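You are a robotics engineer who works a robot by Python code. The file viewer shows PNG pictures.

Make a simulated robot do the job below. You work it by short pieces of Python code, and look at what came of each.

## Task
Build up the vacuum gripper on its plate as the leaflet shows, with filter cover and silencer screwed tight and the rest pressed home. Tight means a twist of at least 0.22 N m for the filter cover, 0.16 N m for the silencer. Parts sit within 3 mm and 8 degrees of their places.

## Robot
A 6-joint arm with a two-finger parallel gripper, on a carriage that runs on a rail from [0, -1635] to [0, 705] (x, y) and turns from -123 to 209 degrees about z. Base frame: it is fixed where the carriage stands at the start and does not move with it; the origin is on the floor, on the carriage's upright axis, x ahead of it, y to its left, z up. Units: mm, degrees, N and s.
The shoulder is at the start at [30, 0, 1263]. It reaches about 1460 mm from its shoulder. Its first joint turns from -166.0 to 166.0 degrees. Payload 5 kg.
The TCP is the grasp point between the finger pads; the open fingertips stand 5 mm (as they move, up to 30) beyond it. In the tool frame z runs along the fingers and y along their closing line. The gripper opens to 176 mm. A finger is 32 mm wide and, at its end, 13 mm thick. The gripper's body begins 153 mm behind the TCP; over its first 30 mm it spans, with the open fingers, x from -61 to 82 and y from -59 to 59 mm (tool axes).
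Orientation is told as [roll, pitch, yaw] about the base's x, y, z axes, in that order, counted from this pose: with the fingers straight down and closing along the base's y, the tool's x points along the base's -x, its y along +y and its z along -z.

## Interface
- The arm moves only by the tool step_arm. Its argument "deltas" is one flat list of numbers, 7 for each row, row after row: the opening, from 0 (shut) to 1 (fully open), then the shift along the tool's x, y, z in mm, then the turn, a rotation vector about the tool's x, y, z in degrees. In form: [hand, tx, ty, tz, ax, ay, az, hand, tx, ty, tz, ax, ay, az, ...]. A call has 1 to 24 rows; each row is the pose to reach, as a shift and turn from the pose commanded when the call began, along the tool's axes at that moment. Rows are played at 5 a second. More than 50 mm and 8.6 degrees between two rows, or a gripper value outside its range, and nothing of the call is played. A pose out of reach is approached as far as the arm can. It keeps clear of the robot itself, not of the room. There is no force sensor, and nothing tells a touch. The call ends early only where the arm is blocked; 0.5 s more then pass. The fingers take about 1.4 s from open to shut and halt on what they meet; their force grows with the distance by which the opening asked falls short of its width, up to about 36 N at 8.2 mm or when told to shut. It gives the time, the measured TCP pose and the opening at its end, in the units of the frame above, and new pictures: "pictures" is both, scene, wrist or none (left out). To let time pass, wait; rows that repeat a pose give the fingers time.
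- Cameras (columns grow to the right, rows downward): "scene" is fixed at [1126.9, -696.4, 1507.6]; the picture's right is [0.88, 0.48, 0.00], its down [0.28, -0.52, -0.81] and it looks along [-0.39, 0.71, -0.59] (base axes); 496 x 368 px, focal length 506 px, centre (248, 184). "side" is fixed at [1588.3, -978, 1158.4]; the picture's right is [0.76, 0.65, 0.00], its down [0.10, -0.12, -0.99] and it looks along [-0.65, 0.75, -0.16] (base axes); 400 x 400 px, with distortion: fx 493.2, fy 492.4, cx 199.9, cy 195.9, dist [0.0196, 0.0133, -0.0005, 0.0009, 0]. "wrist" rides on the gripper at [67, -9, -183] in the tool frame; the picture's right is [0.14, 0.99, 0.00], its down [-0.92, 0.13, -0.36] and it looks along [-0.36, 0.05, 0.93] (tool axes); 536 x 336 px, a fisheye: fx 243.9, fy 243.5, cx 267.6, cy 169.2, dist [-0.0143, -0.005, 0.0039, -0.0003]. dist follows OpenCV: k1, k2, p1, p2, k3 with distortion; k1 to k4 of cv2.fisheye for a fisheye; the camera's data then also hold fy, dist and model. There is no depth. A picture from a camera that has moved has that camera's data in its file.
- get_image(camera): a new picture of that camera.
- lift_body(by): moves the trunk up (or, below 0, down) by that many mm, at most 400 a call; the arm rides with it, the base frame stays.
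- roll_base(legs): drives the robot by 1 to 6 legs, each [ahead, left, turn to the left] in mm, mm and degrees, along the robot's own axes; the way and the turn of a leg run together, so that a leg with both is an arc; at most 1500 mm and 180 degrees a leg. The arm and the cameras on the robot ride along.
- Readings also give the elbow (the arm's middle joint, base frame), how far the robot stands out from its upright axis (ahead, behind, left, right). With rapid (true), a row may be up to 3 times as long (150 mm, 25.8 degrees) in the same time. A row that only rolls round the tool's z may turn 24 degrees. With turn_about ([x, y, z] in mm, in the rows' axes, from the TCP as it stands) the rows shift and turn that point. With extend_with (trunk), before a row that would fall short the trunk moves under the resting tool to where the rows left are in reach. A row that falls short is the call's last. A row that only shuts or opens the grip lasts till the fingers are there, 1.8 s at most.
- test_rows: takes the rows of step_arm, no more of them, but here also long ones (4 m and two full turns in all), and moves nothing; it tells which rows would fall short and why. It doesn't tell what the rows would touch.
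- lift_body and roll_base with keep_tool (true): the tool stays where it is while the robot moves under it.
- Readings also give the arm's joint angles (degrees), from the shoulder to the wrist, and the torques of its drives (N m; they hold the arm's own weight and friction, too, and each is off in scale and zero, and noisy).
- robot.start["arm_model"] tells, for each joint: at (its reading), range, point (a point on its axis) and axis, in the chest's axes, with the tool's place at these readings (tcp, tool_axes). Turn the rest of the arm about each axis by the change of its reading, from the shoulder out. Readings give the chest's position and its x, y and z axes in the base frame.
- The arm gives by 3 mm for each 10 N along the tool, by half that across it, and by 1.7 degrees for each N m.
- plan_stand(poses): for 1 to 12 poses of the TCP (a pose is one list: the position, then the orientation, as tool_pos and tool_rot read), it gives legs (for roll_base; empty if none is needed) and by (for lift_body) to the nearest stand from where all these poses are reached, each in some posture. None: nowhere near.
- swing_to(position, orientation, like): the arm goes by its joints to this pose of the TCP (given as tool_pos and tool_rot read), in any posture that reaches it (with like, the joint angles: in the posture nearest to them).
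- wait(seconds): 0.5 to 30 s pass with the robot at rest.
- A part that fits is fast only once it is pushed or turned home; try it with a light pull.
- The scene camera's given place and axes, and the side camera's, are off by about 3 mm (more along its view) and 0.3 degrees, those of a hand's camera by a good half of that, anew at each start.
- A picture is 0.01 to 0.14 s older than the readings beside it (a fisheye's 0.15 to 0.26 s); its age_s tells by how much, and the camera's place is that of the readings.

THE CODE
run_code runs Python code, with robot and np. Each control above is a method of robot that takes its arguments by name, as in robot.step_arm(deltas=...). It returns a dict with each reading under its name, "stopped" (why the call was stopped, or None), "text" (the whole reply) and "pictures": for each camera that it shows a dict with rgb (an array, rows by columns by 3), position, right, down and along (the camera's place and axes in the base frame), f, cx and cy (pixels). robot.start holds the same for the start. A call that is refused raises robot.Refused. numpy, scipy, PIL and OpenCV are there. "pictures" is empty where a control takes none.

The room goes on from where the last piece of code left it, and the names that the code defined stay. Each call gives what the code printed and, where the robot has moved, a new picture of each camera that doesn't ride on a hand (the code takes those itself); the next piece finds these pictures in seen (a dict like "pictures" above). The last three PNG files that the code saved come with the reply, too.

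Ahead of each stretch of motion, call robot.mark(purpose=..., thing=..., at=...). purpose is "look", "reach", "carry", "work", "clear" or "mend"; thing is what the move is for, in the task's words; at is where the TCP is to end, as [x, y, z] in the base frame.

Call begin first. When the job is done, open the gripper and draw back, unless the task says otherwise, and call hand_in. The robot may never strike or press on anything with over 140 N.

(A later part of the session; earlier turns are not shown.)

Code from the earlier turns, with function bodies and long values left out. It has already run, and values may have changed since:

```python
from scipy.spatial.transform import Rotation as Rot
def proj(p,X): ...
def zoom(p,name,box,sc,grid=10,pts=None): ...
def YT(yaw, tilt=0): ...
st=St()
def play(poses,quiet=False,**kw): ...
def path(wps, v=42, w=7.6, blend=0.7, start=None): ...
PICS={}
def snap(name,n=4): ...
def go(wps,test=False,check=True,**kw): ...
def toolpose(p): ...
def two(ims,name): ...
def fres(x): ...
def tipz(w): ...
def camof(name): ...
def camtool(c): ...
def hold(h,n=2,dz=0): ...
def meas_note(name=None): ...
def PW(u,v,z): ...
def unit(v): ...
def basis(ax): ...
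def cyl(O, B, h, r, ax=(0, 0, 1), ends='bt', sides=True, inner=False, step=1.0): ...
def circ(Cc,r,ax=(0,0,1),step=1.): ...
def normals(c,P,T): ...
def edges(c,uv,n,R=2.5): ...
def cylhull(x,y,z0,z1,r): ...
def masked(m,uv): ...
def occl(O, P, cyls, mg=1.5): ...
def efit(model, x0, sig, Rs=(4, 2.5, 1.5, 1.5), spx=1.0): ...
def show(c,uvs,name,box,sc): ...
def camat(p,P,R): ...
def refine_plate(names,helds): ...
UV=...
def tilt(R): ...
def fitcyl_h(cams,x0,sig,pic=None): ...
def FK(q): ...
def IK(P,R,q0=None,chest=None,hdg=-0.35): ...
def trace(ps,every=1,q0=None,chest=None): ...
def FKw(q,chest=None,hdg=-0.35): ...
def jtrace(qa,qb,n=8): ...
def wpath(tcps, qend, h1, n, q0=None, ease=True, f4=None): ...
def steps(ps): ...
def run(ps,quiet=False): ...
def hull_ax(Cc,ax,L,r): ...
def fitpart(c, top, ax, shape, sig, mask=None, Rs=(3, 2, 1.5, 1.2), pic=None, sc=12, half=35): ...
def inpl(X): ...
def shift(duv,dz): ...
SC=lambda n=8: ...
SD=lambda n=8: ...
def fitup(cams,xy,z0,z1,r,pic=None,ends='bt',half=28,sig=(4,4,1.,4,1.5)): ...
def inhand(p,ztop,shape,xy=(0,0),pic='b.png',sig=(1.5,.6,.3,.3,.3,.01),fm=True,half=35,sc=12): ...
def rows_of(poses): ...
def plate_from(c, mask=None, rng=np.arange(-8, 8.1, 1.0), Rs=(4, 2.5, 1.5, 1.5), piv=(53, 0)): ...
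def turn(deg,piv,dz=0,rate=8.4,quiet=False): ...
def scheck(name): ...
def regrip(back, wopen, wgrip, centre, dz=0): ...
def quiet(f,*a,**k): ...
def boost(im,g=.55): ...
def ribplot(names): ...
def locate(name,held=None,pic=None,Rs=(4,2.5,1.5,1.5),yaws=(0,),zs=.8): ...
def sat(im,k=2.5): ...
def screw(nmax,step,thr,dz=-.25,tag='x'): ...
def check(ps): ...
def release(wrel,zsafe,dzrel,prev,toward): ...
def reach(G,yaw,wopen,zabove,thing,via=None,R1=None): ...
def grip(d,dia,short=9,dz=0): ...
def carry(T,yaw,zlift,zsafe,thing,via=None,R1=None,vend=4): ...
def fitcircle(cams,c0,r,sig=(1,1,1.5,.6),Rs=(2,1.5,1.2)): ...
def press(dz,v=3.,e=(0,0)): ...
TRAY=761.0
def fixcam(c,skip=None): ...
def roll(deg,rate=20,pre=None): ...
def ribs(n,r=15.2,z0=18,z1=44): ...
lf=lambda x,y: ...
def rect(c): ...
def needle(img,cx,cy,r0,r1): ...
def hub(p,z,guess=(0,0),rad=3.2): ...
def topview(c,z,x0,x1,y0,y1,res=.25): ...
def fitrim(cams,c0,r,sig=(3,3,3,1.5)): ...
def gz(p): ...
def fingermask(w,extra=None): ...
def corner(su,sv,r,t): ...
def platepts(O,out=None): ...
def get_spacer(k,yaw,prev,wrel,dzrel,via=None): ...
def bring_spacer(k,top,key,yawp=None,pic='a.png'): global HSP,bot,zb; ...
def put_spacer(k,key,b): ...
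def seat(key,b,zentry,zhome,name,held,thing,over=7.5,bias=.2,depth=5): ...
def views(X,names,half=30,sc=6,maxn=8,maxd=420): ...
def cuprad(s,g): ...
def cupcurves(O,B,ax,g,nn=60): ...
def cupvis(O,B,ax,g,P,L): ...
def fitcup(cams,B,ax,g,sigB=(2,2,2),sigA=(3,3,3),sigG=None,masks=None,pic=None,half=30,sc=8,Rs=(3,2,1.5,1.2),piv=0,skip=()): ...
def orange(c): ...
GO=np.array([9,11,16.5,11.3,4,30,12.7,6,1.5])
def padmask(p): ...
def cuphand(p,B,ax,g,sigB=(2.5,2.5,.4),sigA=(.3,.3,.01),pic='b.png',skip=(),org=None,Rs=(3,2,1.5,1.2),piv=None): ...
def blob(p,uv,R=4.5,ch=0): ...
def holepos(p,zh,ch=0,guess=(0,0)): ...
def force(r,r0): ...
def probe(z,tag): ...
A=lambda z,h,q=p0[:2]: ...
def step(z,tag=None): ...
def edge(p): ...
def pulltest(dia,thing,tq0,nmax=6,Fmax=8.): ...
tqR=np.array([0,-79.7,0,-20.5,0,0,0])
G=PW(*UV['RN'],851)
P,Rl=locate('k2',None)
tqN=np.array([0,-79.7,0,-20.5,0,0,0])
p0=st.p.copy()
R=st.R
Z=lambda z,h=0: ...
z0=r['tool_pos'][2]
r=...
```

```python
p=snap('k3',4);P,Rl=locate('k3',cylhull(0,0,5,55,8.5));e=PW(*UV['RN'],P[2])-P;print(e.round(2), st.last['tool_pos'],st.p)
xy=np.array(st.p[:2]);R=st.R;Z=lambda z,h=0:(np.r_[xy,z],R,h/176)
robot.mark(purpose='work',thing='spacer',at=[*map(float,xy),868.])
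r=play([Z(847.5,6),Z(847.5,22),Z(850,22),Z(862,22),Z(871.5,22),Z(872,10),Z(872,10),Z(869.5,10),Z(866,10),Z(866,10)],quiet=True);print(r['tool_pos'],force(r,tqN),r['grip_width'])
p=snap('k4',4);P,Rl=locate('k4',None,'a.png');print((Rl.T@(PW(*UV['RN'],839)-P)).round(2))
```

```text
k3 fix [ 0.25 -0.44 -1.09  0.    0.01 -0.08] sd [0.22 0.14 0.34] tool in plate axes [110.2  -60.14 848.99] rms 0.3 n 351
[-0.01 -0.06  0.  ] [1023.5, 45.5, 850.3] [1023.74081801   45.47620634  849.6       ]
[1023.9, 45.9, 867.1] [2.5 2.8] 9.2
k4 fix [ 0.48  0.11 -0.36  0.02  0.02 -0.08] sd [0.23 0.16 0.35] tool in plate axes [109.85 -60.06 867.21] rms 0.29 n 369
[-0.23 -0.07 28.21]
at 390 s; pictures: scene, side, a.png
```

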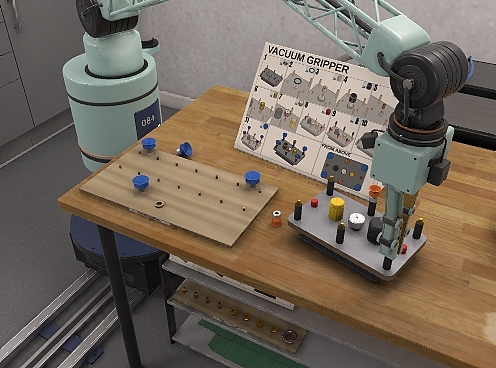

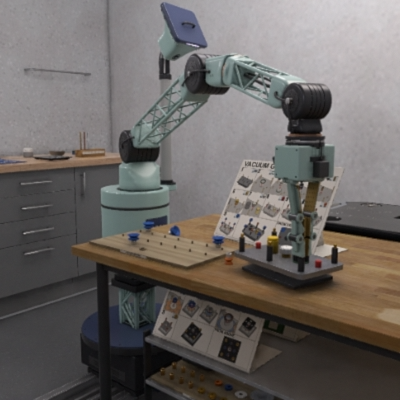

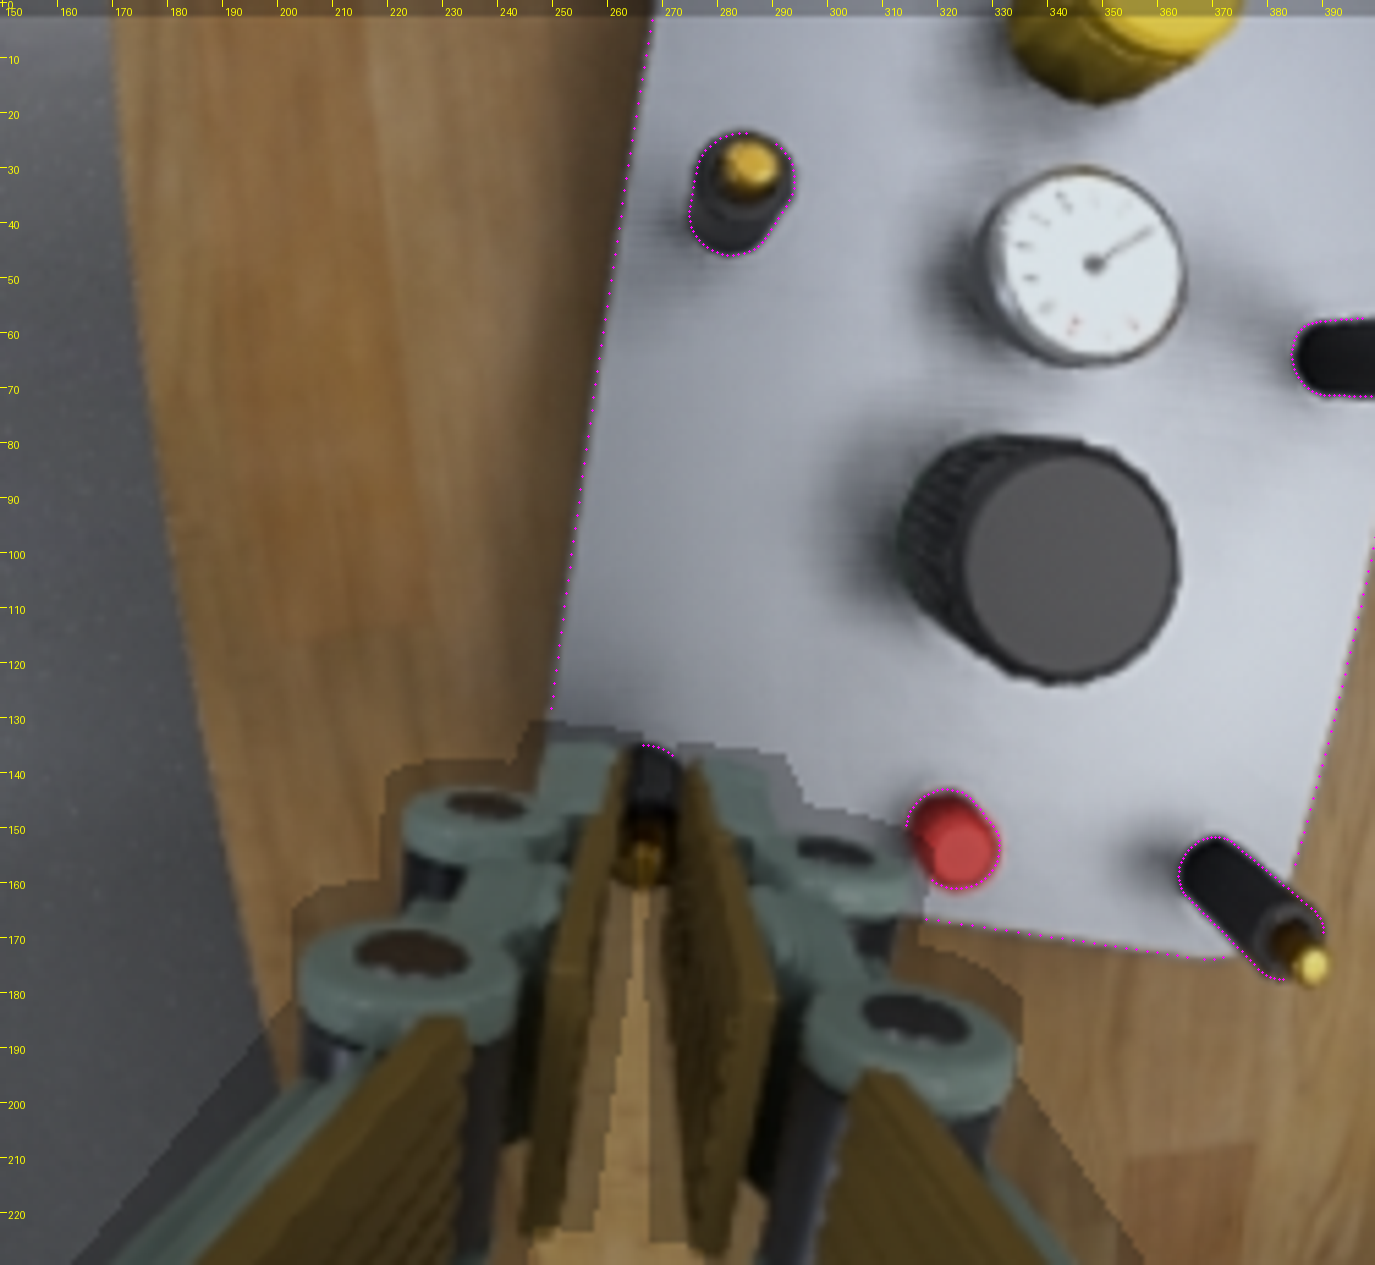

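```python
okk=True
for z in(856,849,842):
    r=play([Z((st.p[2]+z)/2,10),Z(z,10),Z(z,10)],quiet=True);print(z,r['tool_pos'],force(r,tqN),r['grip_width'])
    if r['tool_pos'][2]<865.3: okk=False;break
if okk:
    r=play([Z(853,10),Z(864,10),Z(869,10),Z(869.5,23),Z(869,23),Z(862,23),Z(857,23),Z(856,23)],quiet=True)
    print(pulltest(15.7,'spacer',tqN,nmax=3,Fmax=3.5))
```

```text
856 [1023.9, 45.9, 866.9] [19.3 15.4] 9.2
849 [1024.1, 45.8, 866.8] [29.8 26.7] 9.6
842 [1024.0, 45.8, 866.7] [42.8 39.5] 10.1
grip [1024.8, 46.2, 857.3] [-1.1 -0.4] 15.5
cmd 857.0 [1024.8, 46.2, 857.3] [0.3 1.7]
cmd 858.0 [1025.3, 45.5, 857.8] [0.7 0.1]
cmd 859.0 [1024.4, 45.5, 859.3] [0.  2.1]
False
at 397 s; pictures: scene, side
```

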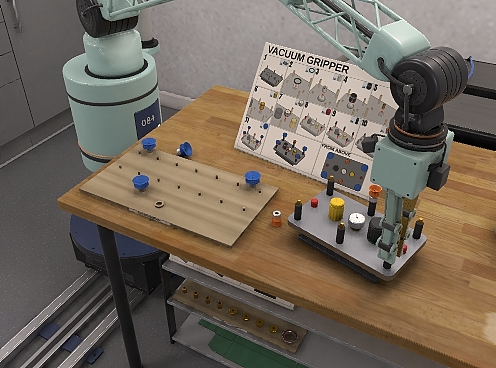

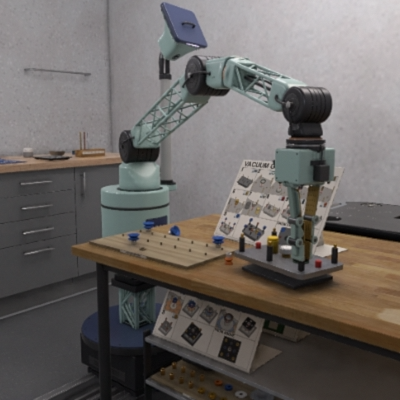

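```python
q=IK([753,114,800],YT(-55,20))[0];print(q.round(0))
for yl in(-124,-110,-95):
  for L in([625,35,782],[660,35,782]):
    qs=[];qq=q.copy();R1=YT(-55,20);R2=YT(yl,-68);dv=Rot.from_matrix(R2@R1.T).as_rotvec()
    for u in np.linspace(0,1,12): qq,e=IK(np.array([753,114,830])*(1-u)+u*np.array(L),Rot.from_rotvec(dv*u).as_matrix()@R1,qq);qs.append(qq)
    a=qq.copy()
    for t in np.linspace(-68,50,16): qq,e=IK(L,YT(yl,t),qq);qs.append(qq)
    b_=qq.copy()
    for u in np.linspace(0,1,12): qq,e=IK(np.array(L)*(1-u)+u*PW(*UV['MN'],900),YT(yl,50-83*u),qq);qs.append(qq)
    qs=np.array(qs);print(yl,L,'rot',np.degrees(np.linalg.norm(dv)).round(),a.round(),b_.round(),qq.round(),'minJ5',qs[:,5].min().round(),'maxstep',np.abs(np.diff(qs,axis=0)).max(0).round())
```

```text
[ 19.  40.   0. 114. -52.  15.  85.]
-124 [625, 35, 782] rot 107.0 [ 57.  60.   0. 101.  61.  77.  18.] [ 14.  52.   0. 105. -56.  60. 155.] [33. 51.  0. 75. 39. 60. 69.] minJ5 17.0 maxstep [ 4.  4.  0.  3. 30.  7. 27.]
-124 [660, 35, 782] rot 107.0 [55. 61.  0. 98. 63. 77. 20.] [ 13.  53.   0. 101. -54.  63. 152.] [33. 51.  0. 75. 39. 60. 69.] minJ5 17.0 maxstep [ 4.  3.  0.  3. 30.  7. 27.]
-110 [625, 35, 782] rot 101.0 [54. 63.  0. 91. 50. 84. 22.] [ 13.  50.   0. 114. -71.  54. 160.] [33. 55.  0. 66. 34. 71. 62.] minJ5 17.0 maxstep [ 4.  4.  0.  6. 30.  7. 28.]
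-110 [660, 35, 782] rot 101.0 [52. 64.  0. 88. 51. 85. 24.] [ 12.  51.   0. 109. -68.  55. 156.] [33. 55.  0. 66. 34. 71. 62.] minJ5 17.0 maxstep [ 4.  4.  0.  5. 30.  7. 28.]
-95 [625, 35, 782] rot 95.0 [51. 66.  0. 81. 40. 93. 22.] [ 13.  48.   0. 123. -90.  49. 167.] [32. 59.  0. 56. 29. 82. 54.] minJ5 17.0 maxstep [ 4.  4.  0.  9. 30.  9. 28.]
-95 [660, 35, 782] rot 95.0 [49. 67.  0. 77. 41. 95. 25.] [ 12.  49.   0. 118. -87.  50. 163.] [32. 59.  0. 56. 29. 82. 54.] minJ5 17.0 maxstep [ 3.  4.  0.  8. 30.  8. 28.]
at 397 s; pictures: none, as the robot has not moved
```

```python
robot.mark(purpose='clear',thing='spacer',at=[*map(float,st.p[:2]),897.])
R=st.R;q0=st.p.copy()
play([(q0-[0,0,3.5],R,st.h),(q0-[0,0,4],R,st.h),(q0-[0,0,3],R,18/176),(q0-[0,0,2],R,26/176)],quiet=True)
R1=YT(-55,20);F0=np.array([753.0,114.2,774.3]);gp=np.array([-6.5,0,29.4-4]);G=F0-R1@gp;print(G)
robot.mark(purpose='reach',thing='orange cup',at=[float(a) for a in G])
up=-R1[:,2]
ps=path([(np.r_[q0[:2],895],R,27/176,24),(np.r_[q0[:2]+[-40,0],912],R,None,30),(np.r_[780,110,912],YT(-50,17),30/176),(G+up*75,R1,None,30),(G+up*26,R1,None,20),(G+up*13,R1,None,8)],blend=.6)
trace(ps,3);check(ps);play(ps)
p=snap('oi_1',8)
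c=camof('oi_1');Pm,Rm=toolpose(p)
Bh,Ah=cuphand(p,Rm.T@(np.array([753,114.2,779.6])-Pm),Rm.T@[0,0,-1.],GO,sigB=(2.5,2.5,.5),sigA=(.3,.3,.3),org=False,piv=0);print(Pm+Rm@Bh)
zoom(p,'a.png',(190,90,350,230),6)
```

```text
[744.51375671 126.31961144 795.94506164]
0 [1024.   45.  861.] [21. 64. 43. -0. 73. -7.] 0.0
3 [982.  47. 910.] [22. 57. 53. -0. 69. -7.] 0.0
6 [868.  82. 912.] [21. 42. 88. -5. 42. 16.] 0.0
9 [766. 121. 899.] [ 19.  33. 110. -24.  23.  53.] 0.0
12 [734. 141. 846.] [ 17.  35. 117. -46.  17.  81.] 0.0
15 [742. 130. 809.] [ 18.  38. 116. -53.  15.  88.] 0.0
16 [742. 130. 808.] [ 18.  39. 116. -54.  15.  88.] 0.0
t 401.8 pos [742.4 129.7 807.8] d [ 0.4 -0.3 -0.4] drot [-0.16  0.23  0.3 ] w 28.9 stop None 
  q [17.8, 38.5, 0.0, 116.4, -53.7, 14.8, 87.6] tq [-0.91, -54.84, 1.42, -10.84, -0.67, 0.04, 0.41] chest 1048.2
base [-9.1   1.31 34.02] axis [0.343 0.004 0.939] sd [0.23 0.12 0.49 0.27 0.29 0.3 ] g 
[753.95680726 114.43245058 779.79178142]
at 402 s; pictures: scene, side, b.png, a.png
```

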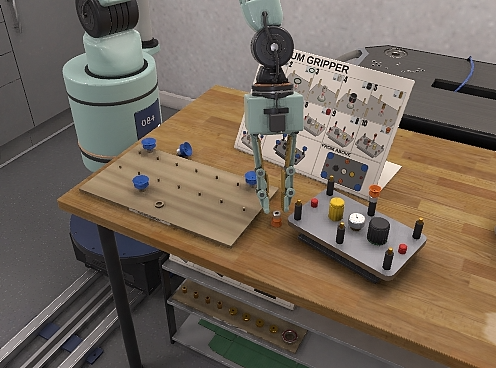

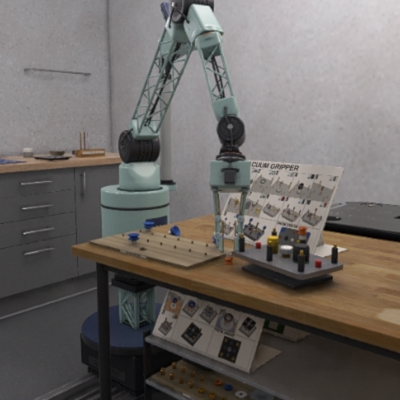

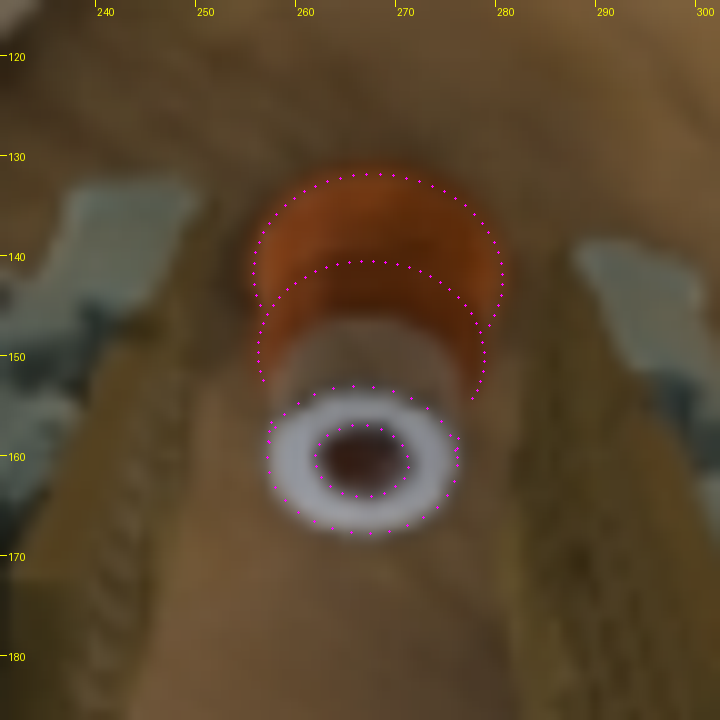

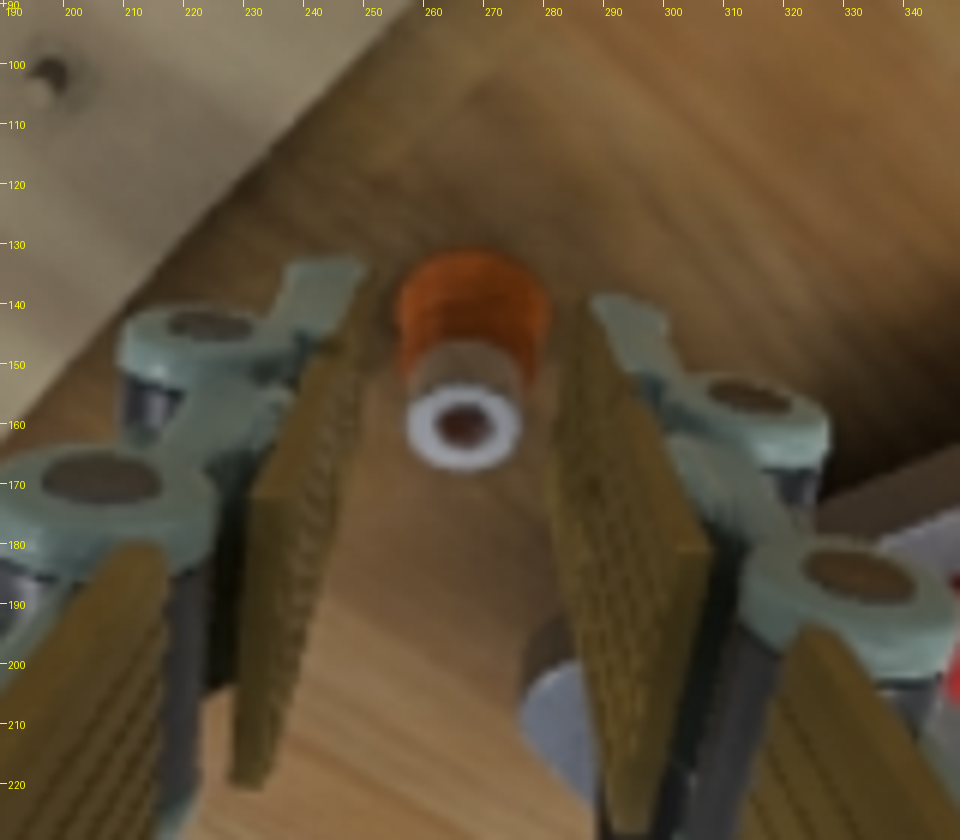

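```python
meas_note('oi_1');R=st.R.copy();G=Pm+Rm@(Bh-np.array([-8.3,0,20.4]));print(G,st.p+R@(Bh-np.array([-8.3,0,20.4])))
G=.5*(G+st.p+R@(Bh-np.array([-8.3,0,20.4])))
p0=st.p.copy()
r=play([(p0+(G-p0)*.45,R,28/176),(p0+(G-p0)*.85,R,27/176),(G,R,26/176),(G,R,19/176),(G,R,9/176),(G,R,9/176)])
p=snap('oi_2',8);Pm,Rm=toolpose(p)
Bh,Ah=cuphand(p,Rm.T@(np.array([753.9,114.4,779.7])-Pm),Rm.T@[0,0,-1.],GO,sigB=(2,1,.7),sigA=(1,3,1),org=False,piv=0);print(Pm+Rm@Bh,Rm@Ah)
s=SC(8);topview(s,TRAY,440,800,-80,240,.4).save('a.png')
```

```text
[745.49640413 126.53908975 796.12888235] [746.14276182 126.28559107 795.63155995]
t 403.6 pos [745.9 126.5 795.3] d [ 0.1  0.1 -0.6] drot [-0.03  0.21  0.33] w 17.4 stop None 
  q [17.9, 39.7, 0.0, 115.9, -55.7, 14.3, 89.6] tq [-1.68, -54.62, 1.82, -10.63, -0.54, -0.05, 0.45] chest 1048.2
base [-9.46  0.12 19.83] axis [0.389 0.001 0.921] sd [0.29 0.21 0.68 0.97 1.37 1.  ] g 
[754.75394871 113.88228132 780.1719754 ] [-0.03192741  0.04194774 -0.99860955]
at 404 s; pictures: scene, side, b.png, a.png
```

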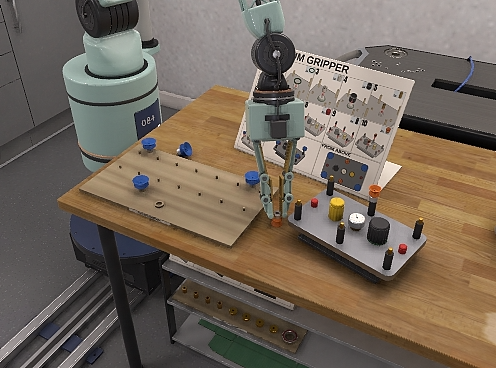

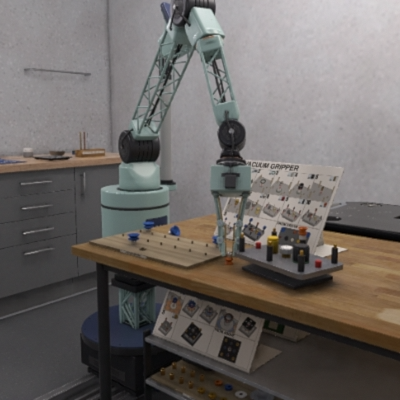

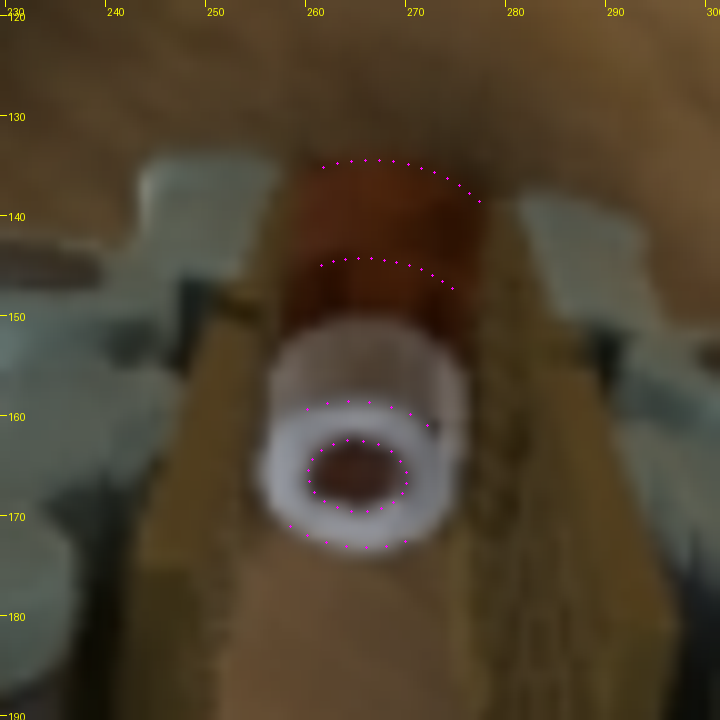

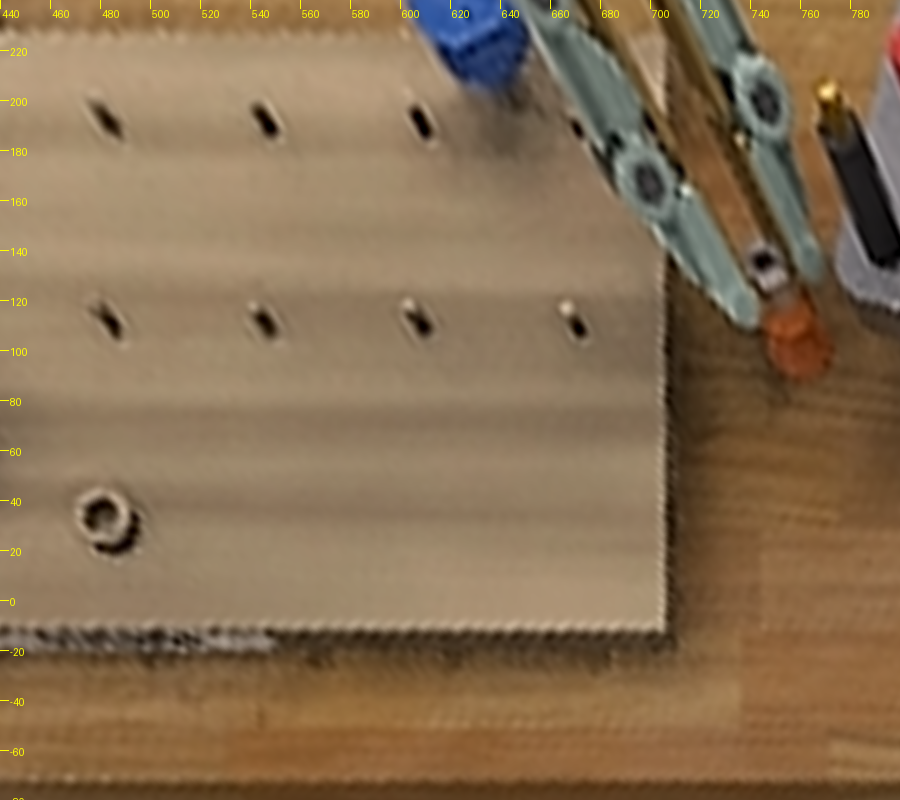

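```python
Bt=np.array([-9.2,0,19.9]);At=np.array([np.sin(np.radians(21)),0,np.cos(np.radians(21))]);YL=-115;R2=YT(YL,-67)
def lowest(R,Bt,At,g):
    a=R@At;return min((R@(Bt+s*At))[2]-r*np.sqrt(1-a[2]**2) for s,r in((0,g[0]),(g[2],g[3]),(g[5],g[6])))
def tipcorners(R,w): return np.array([R@[a*16,sy*y,tipz(w)] for a in(1,-1) for sy in(1,-1) for y in(w/2,w/2+14)])
T=np.r_[np.array([640,35])-(R2@Bt)[:2],TRAY+1.0-lowest(R2,Bt,At,GO)];print(T,(T+tipcorners(R2,18))[:,2].min()-TRAY,R2@At)
p0=st.p.copy();R=st.R
ps=path([(p0+[-2,3,14],R,None,14),(p0+[-12,6,50],R,None,24),(T+[10,10,62],YT(YL+6,-57),None),(T+[0,0,26],R2,None,24),(T+[0,0,8],R2,None,12),(T+[0,0,3],R2,None,4)],blend=.7)
trace(ps,1);print(steps(ps))
```

```text
[633.77765601  21.65614025 792.28325976] 5.059004938142948 [ 0.42236081  0.90575569 -0.0348995 ]
0 [746. 127. 797.] [ 18.  40. 116. -56.  14.  90.] 0.0
1 [744. 129. 808.] [ 18.  39. 116. -53.  15.  87.] 0.0
2 [739. 131. 827.] [ 18.  37. 116. -49.  16.  83.] 0.0
3 [733. 130. 843.] [ 19.  35. 116. -40.  17.  75.] 0.0
4 [726. 123. 847.] [ 21.  35. 114. -18.  19.  54.] 0.0
5 [719. 115. 847.] [ 24.  36. 112.  -2.  23.  40.] 0.0
6 [711. 107. 848.] [ 28.  37. 109.  10.  29.  32.] 0.0
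7 [704.  99. 849.] [ 30.  38. 107.  17.  35.  27.] 0.0
8 [697.  91. 849.] [ 33.  39. 105.  23.  41.  24.] 0.0
9 [689.  83. 850.] [ 36.  41. 103.  27.  47.  23.] 0.0
10 [682.  75. 851.] [ 39.  42. 100.  31.  52.  23.] 0.0
11 [675.  67. 851.] [42. 44. 99. 34. 58. 23.] 0.0
12 [668.  58. 852.] [44. 46. 97. 37. 63. 24.] 0.0
13 [661.  50. 853.] [47. 48. 95. 39. 68. 25.] 0.0
14 [653.  43. 853.] [49. 50. 94. 42. 73. 26.] 0.0
15 [646.  34. 853.] [51. 53. 93. 45. 77. 28.] 0.0
16 [640.  28. 840.] [53. 56. 93. 49. 80. 27.] 0.0
17 [635.  23. 820.] [55. 59. 93. 52. 82. 24.] 0.0
18 [634.  22. 807.] [55. 60. 93. 53. 82. 23.] 0.0
19 [634.  22. 799.] [55. 60. 93. 53. 82. 23.] 0.0
20 [634.  22. 796.] [55. 61. 93. 53. 82. 23.] 0.0
21 [634.  22. 795.] [55. 61. 93. 53. 82. 23.] 0.0
(np.float64(21.328168785636716), np.float64(7.599751148173076))
at 404 s; pictures: none, as the robot has not moved
```

```python
robot.mark(purpose='carry',thing='orange cup',at=[float(a) for a in T])
check(ps);r=play(ps)
p=snap('oi_3',8);Pm,Rm=toolpose(p)
Bh,Ah=cuphand(p,Bt,At,GO,sigB=(1.5,.5,.5),sigA=(.5,4,.5),org=False,piv=5);print(Pm+Rm@Bh,Rm@Ah,Pm[2]+lowest(Rm,Bh,Ah,GO)-TRAY)
s=SC(10);d=SD(10);X=Pm+Rm@(Bh+15*Ah)
two([show(c,proj(c,cupcurves(c['position'],Pm+Rm@Bh,Rm@Ah,GO,24)[0]),None,(int(proj(c,X)[0])-22,int(proj(c,X)[1])-22,int(proj(c,X)[0])+22,int(proj(c,X)[1])+22),14) for c in(s,d)],'c.png')
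```

```text
t 408.3 pos [633.5  21.7 795.5] d [-0.3  0.   0.2] drot [0.23 0.02 0.38] w 17.4 stop None 
  q [55.2, 60.9, 0.0, 92.6, 53.0, 82.2, 22.9] tq [-1.67, -67.46, 1.27, -8.78, 0.78, 3.24, 0.42] chest 1048.2
base [-9.28 -0.06 19.9 ] axis [ 0.372 -0.001  0.928] sd [0.22 0.33 0.49 0.48 0.79 0.5 ] g 
[639.4472907   34.39094506 778.72735483] [ 0.41616211  0.90915071 -0.01594018] 4.250801114387059
at 408 s; pictures: scene, side, b.png, c.png
```

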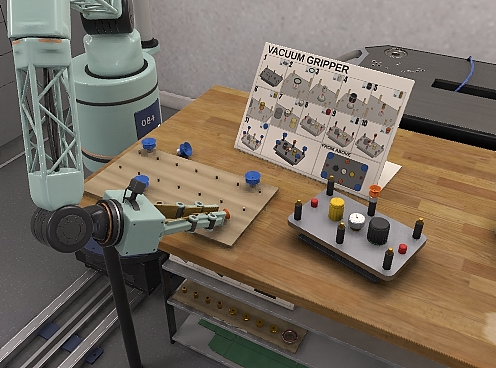

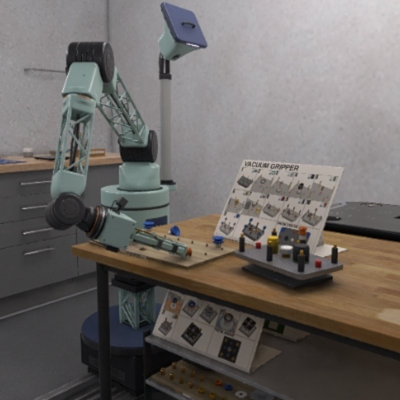

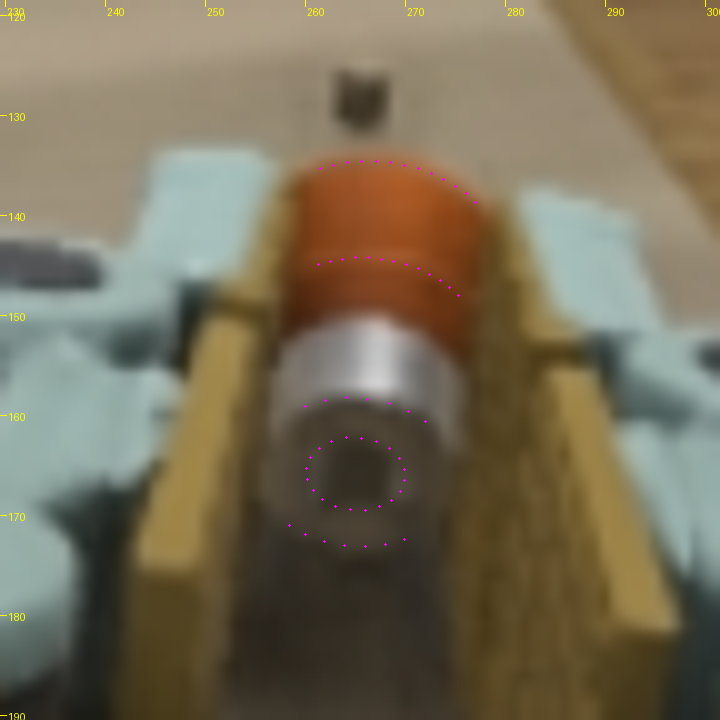

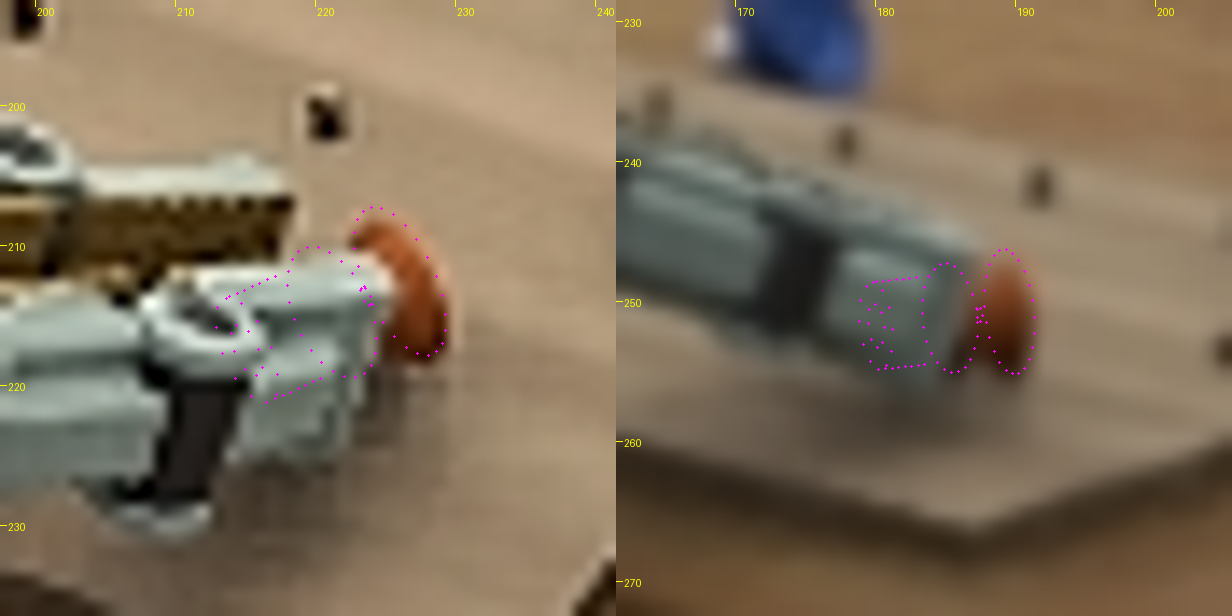

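```python
p0=st.p.copy();R=st.R;D=lambda dz,w:(p0-[0,0,dz],R,w/176)
r=play([D(2,9),D(3.6,9),D(3.6,15),D(3.6,21),D(3.6,27),D(3,35),D(3,35)])
p=snap('oi_4',8);Pm,Rm=toolpose(p);s=SC(10);d=SD(10)
a0=np.array([np.cos(np.radians(65))*.992,np.sin(np.radians(65))*.992,.125]);B0=np.array([639.5,34.5,TRAY+9])
Bl,Al,_=fitcup([camof('oi_4')],B0,a0,GO,sigB=(3,3,.5),sigA=(1,1,6),masks=[padmask(p)],pic='b.png',half=36,sc=10,piv=15,Rs=(4,3,2,1.5,1.2))
X=Bl+15*Al
two([show(c,proj(c,cupcurves(c['position'],Bl,Al,GO,24)[0]),None,(int(proj(c,X)[0])-22,int(proj(c,X)[1])-22,int(proj(c,X)[0])+22,int(proj(c,X)[1])+22),14) for c in(s,d)],'c.png')
```

```text
t 410.0 pos [633.3  20.  792.4] d [-0.5 -1.7  0.1] drot [0.23 0.02 0.28] w 34.9 stop None 
  q [55.2, 61.0, 0.0, 92.5, 53.0, 82.1, 22.8] tq [-0.44, -66.12, 1.78, -9.95, 0.67, 3.1, 0.28] chest 1048.2
base [637.13  34.21 770.18] axis [0.413 0.905 0.105] sd [0.27 0.54 0.45 0.8  0.96 0.56] g
at 410 s; pictures: scene, side, b.png, c.png
```

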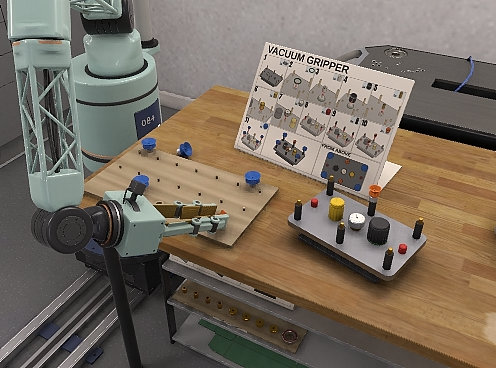

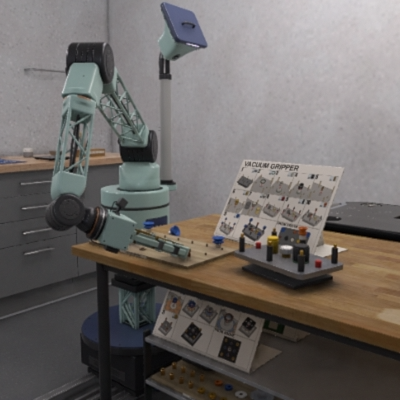

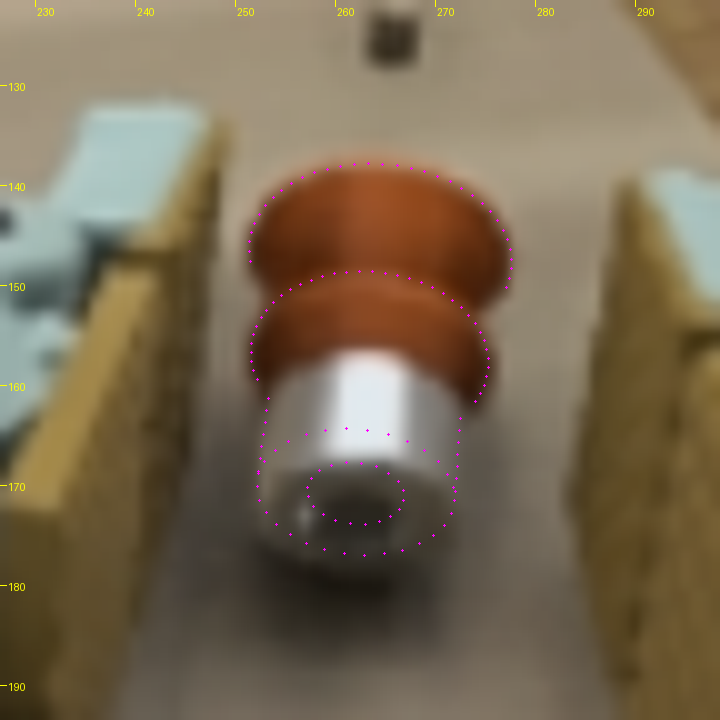

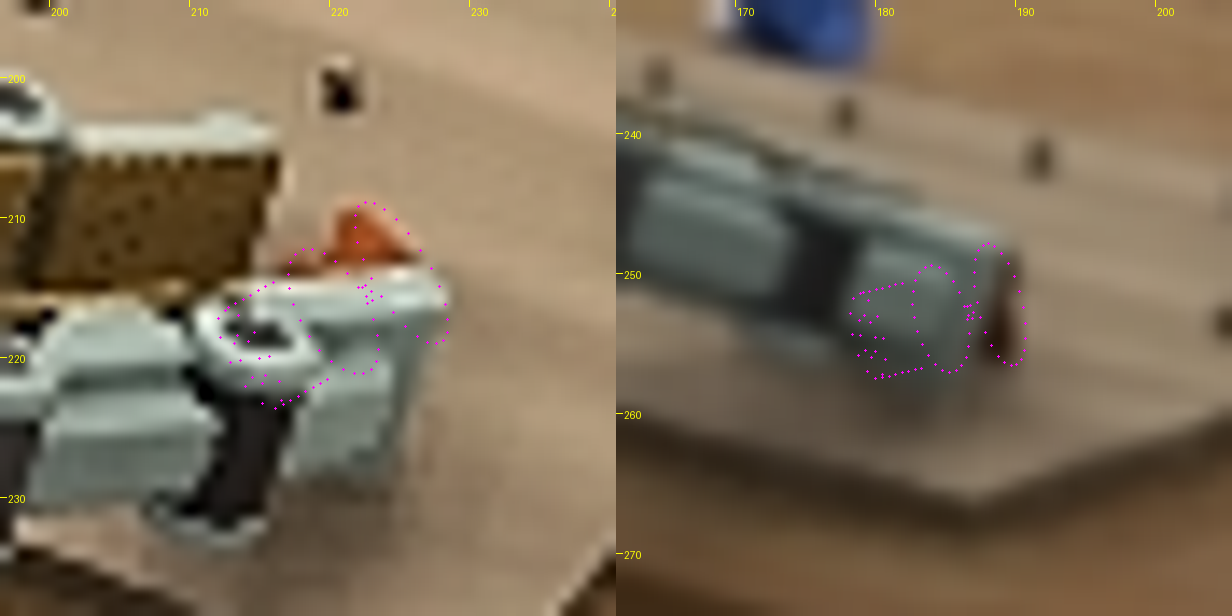

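```python
a0=np.array([np.cos(np.radians(65))*.984,np.sin(np.radians(65))*.984,.18])
Bl,Al,gl=fitcup([camof('oi_4')],Bl-2.5*np.array([.42,.9,0])-[0,0,.3],a0,GO,sigB=(3,3,.3),sigA=(4,4,3),sigG=[.2,.5,1,.5,.5,1.,.3,.01,.01],masks=[padmask(p)],pic='b.png',half=36,sc=10,piv=0,Rs=(3,2,1.5,1.2))
print(np.degrees(np.arcsin(Al[2])),np.degrees(np.arctan2(Al[1],Al[0])),[round(Bl[2]+s_*Al[2]-r_*np.sqrt(1-Al[2]**2)-TRAY,1) for s_,r_ in((0,gl[0]),(gl[2],gl[3]),(gl[5],gl[6]))],Bl+gl[5]*Al)
```

```text
base [636.19  31.72 769.9 ] axis [0.399 0.897 0.19 ] sd [0.23 0.37 0.3  2.   3.58 0.91] g [ 9.  11.  18.  11.6  4.3 30.7 12.8  6.7  1.5]
10.980165927416884 65.99255192488397 [np.float64(0.0), np.float64(0.9), np.float64(2.1)] [648.45268176  59.25962556 775.74753611]
at 410 s; pictures: b.png
```

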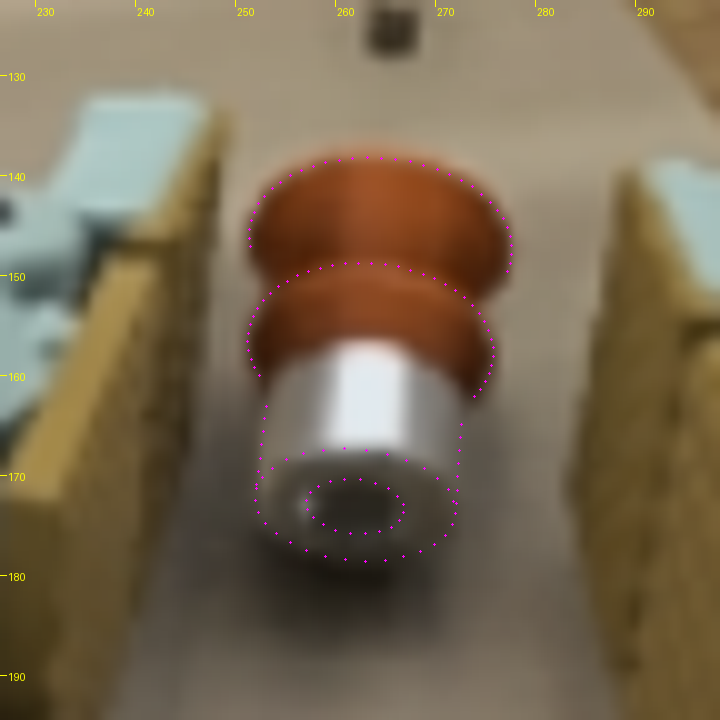

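```python
GO=np.array([9,11,17.7,11.6,4.2,30.8,13,6.7,1.5])
meas_note('oi_4');RC=Bl+30*Al-[0,0,.6];YL=-114;R3=YT(YL,50);gp=np.array([8.5,0,29.8-7.5]);G=RC-R3@gp
robot.mark(purpose='reach',thing='orange cup',at=[float(a) for a in G])
def tipat(X,Rr): return np.array(X)-Rr@[0,0,30.]
t0=st.p+st.R@[0,0,30.];t1=G+R3@[0,0,30.-13];mid=np.r_[(t0[:2]+t1[:2])/2,TRAY+50]
wp=[(st.p+[0,0,6],None,37/176,10)]
for u in np.linspace(0,1,9)[1:]:
    t=-67+117*u;X=(t0+[0,0,6])*(1-u)+(t1+[0,0,3])*u+[0,0,24*np.sin(np.pi*u)**.7];Rr=YT(YL,t);wp.append((tipat(X,Rr),Rr,40/176))
wp.append((G-13*R3[:,2],R3,None,4))
ps=path(wp,blend=.7,w=7.4);trace(ps,2);print(min((P_+tipcorners(R_,40))[:,2].min() for P_,R_,_ in ps)-TRAY)
check(ps);r=play(ps)
p=snap('oi_5',8);Pm,Rm=toolpose(p)
B5,A5,_=fitcup([camof('oi_5')],Bl,Al,GO,sigB=(3,3,.5),sigA=(2,2,4),masks=[padmask(p)],pic='b.png',half=36,sc=10,piv=30,Rs=(4,3,2,1.5,1.2))
print(B5+30*A5,Rm.T@(B5+30*A5-Pm))
```

```text
0 [634.  22. 793.] [55. 61. 93. 53. 82. 23.] 0.0
2 [635.  25. 810.] [54. 56. 96. 50. 75. 26.] 0.0
4 [638.  30. 825.] [ 50.  49. 100.  44.  63.  32.] 0.0
6 [640.  37. 834.] [ 45.  43. 104.  36.  51.  41.] 0.0
8 [643.  44. 839.] [ 39.  39. 107.  23.  41.  57.] 0.0
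10 [647.  53. 840.] [ 32.  37. 109.   1.  34.  81.] 0.0
12 [650.  61. 837.] [ 25.  38. 110. -25.  34. 110.] 0.0
14 [653.  68. 829.] [ 18.  40. 111. -45.  41. 133.] 0.0
16 [656.  75. 816.] [ 12.  46. 110. -57.  52. 149.] 0.0
18 [657.  78. 805.] [  9.  49. 109. -61.  58. 155.] 0.0
19 [657.  78. 804.] [  9.  49. 109. -61.  58. 155.] 0.0
6.000011748949873
t 414.5 pos [657.9  77.6 804.3] d [ 1.  -0.7  0.1] drot [-0.07  0.1   0.42] w 40.2 stop None 
  q [9.2, 49.3, 0.0, 108.7, -60.8, 58.3, 154.5] tq [-1.18, -59.19, 2.07, -8.96, -1.43, 2.63, 0.41] chest 1048.2
base [638.23  32.76 769.74] axis [0.351 0.917 0.191] sd [0.41 0.98 0.47 1.88 1.97 0.65] g 
[648.75175364  60.26704159 775.47907061] [ 9.67694431 -0.54378639 33.36897025]
at 414 s; pictures: scene, side, b.png
```

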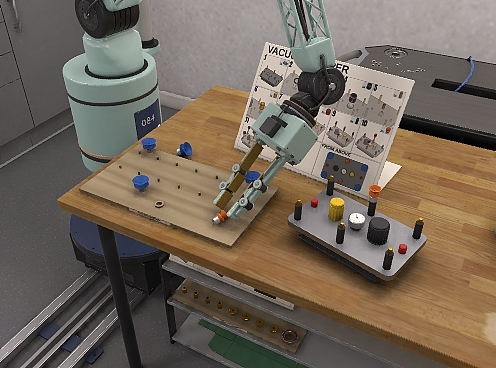

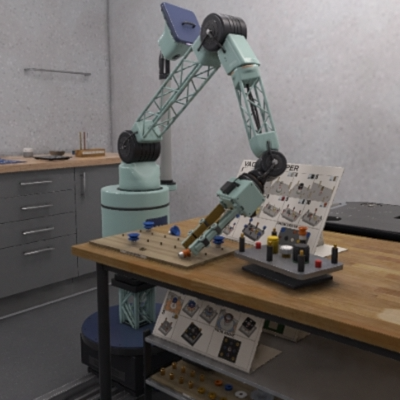

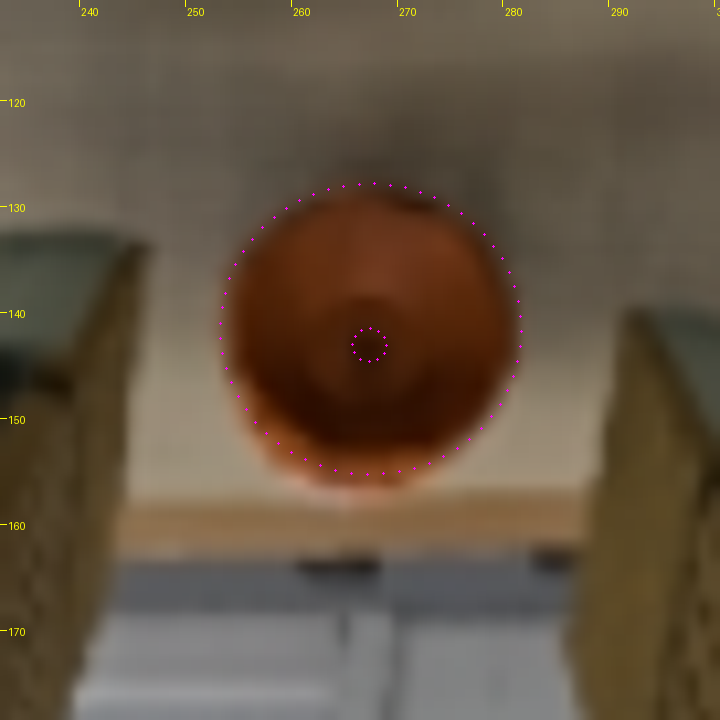

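```python
s=SC(10);d=SD(10)
B6,A6,_=fitcup([camof('oi_4'),camof('oi_5'),s,d],Bl,Al,GO,sigB=(2,2,.5),sigA=(2,2,3),masks=[padmask(PICS['oi_4']),padmask(p),None,None],pic='b.png',half=30,sc=6,piv=30)
print(np.degrees(np.arcsin(A6[2])),np.degrees(np.arctan2(A6[1],A6[0])),B6+30*A6,Rm.T@A6,Rm.T@A5)
```

```text
base [636.25  31.76 769.68] axis [0.399 0.898 0.187] sd [0.13 0.18 0.15 1.04 1.84 0.62] g 
10.762986656095473 66.03979477880276 [648.22078118  58.69310095 775.28671614] [ 0.48823954  0.00379772 -0.8727014 ] [ 0.48361584 -0.04819066 -0.87395273]
at 414 s; pictures: b.png
```

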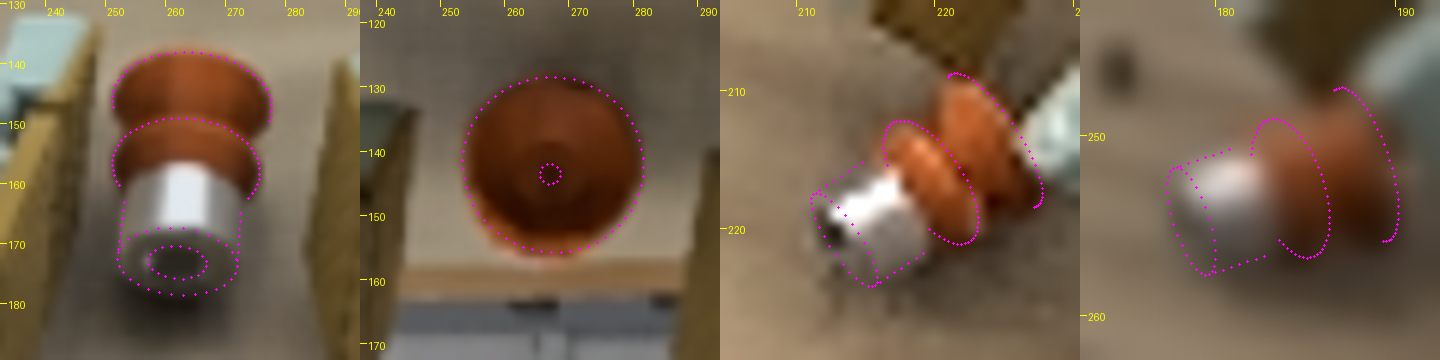

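```python
meas_note('oi_5');R=st.R.copy();rc=Rm.T@(np.array([648.4,59.3,775.0])-Pm);rc[1]=-.5;dl=rc-np.array([8.5,0,22.3]);print(rc,dl)
G=st.p+R@dl;print((Pm+Rm@dl+tipcorners(Rm,30))[:,2].min()-TRAY);p0=st.p.copy()
r=play([(p0+(G-p0)*.45,R,38/176),(p0+(G-p0)*.85,R,36/176),(G,R,34/176),(G,R,27/176),(G,R,17/176),(G,R,17/176)])
p=snap('oi_6',8);Pm,Rm=toolpose(p);s=SC(10);d=SD(10)
B7,A7,_=fitcup([camof('oi_6'),s,d],B6,A6,GO,sigB=(2,2,1),sigA=(3,3,3),masks=[padmask(p),None,None],pic='b.png',half=30,sc=8,piv=30)
print(Rm.T@(B7-Pm),Rm.T@A7,Rm.T@(B7+30*A7-Pm))
```

```text
[ 9.38400025 -0.5        34.46349577] [ 0.88400025 -0.5        12.16349577]
3.324400091482289
t 416.2 pos [654.4  71.  797.8] d [1.5 0.5 2.1] drot [-0.07  0.1   0.42] w 25.4 stop None 
  q [9.9, 49.8, 0.0, 109.1, -61.8, 57.6, 155.4] tq [-1.59, -60.4, 1.01, -8.99, -1.26, 2.59, 0.47] chest 1048.2
base [636.85  30.52 768.6 ] axis [0.382 0.895 0.228] sd [0.21 0.36 0.2  1.87 2.75 1.04] g 
[-6.44942387  0.99697273 51.6004185 ] [ 0.45020321 -0.00955219 -0.89287503] [ 7.05667235  0.71040703 24.81416745]
at 416 s; pictures: scene, side, b.png
```

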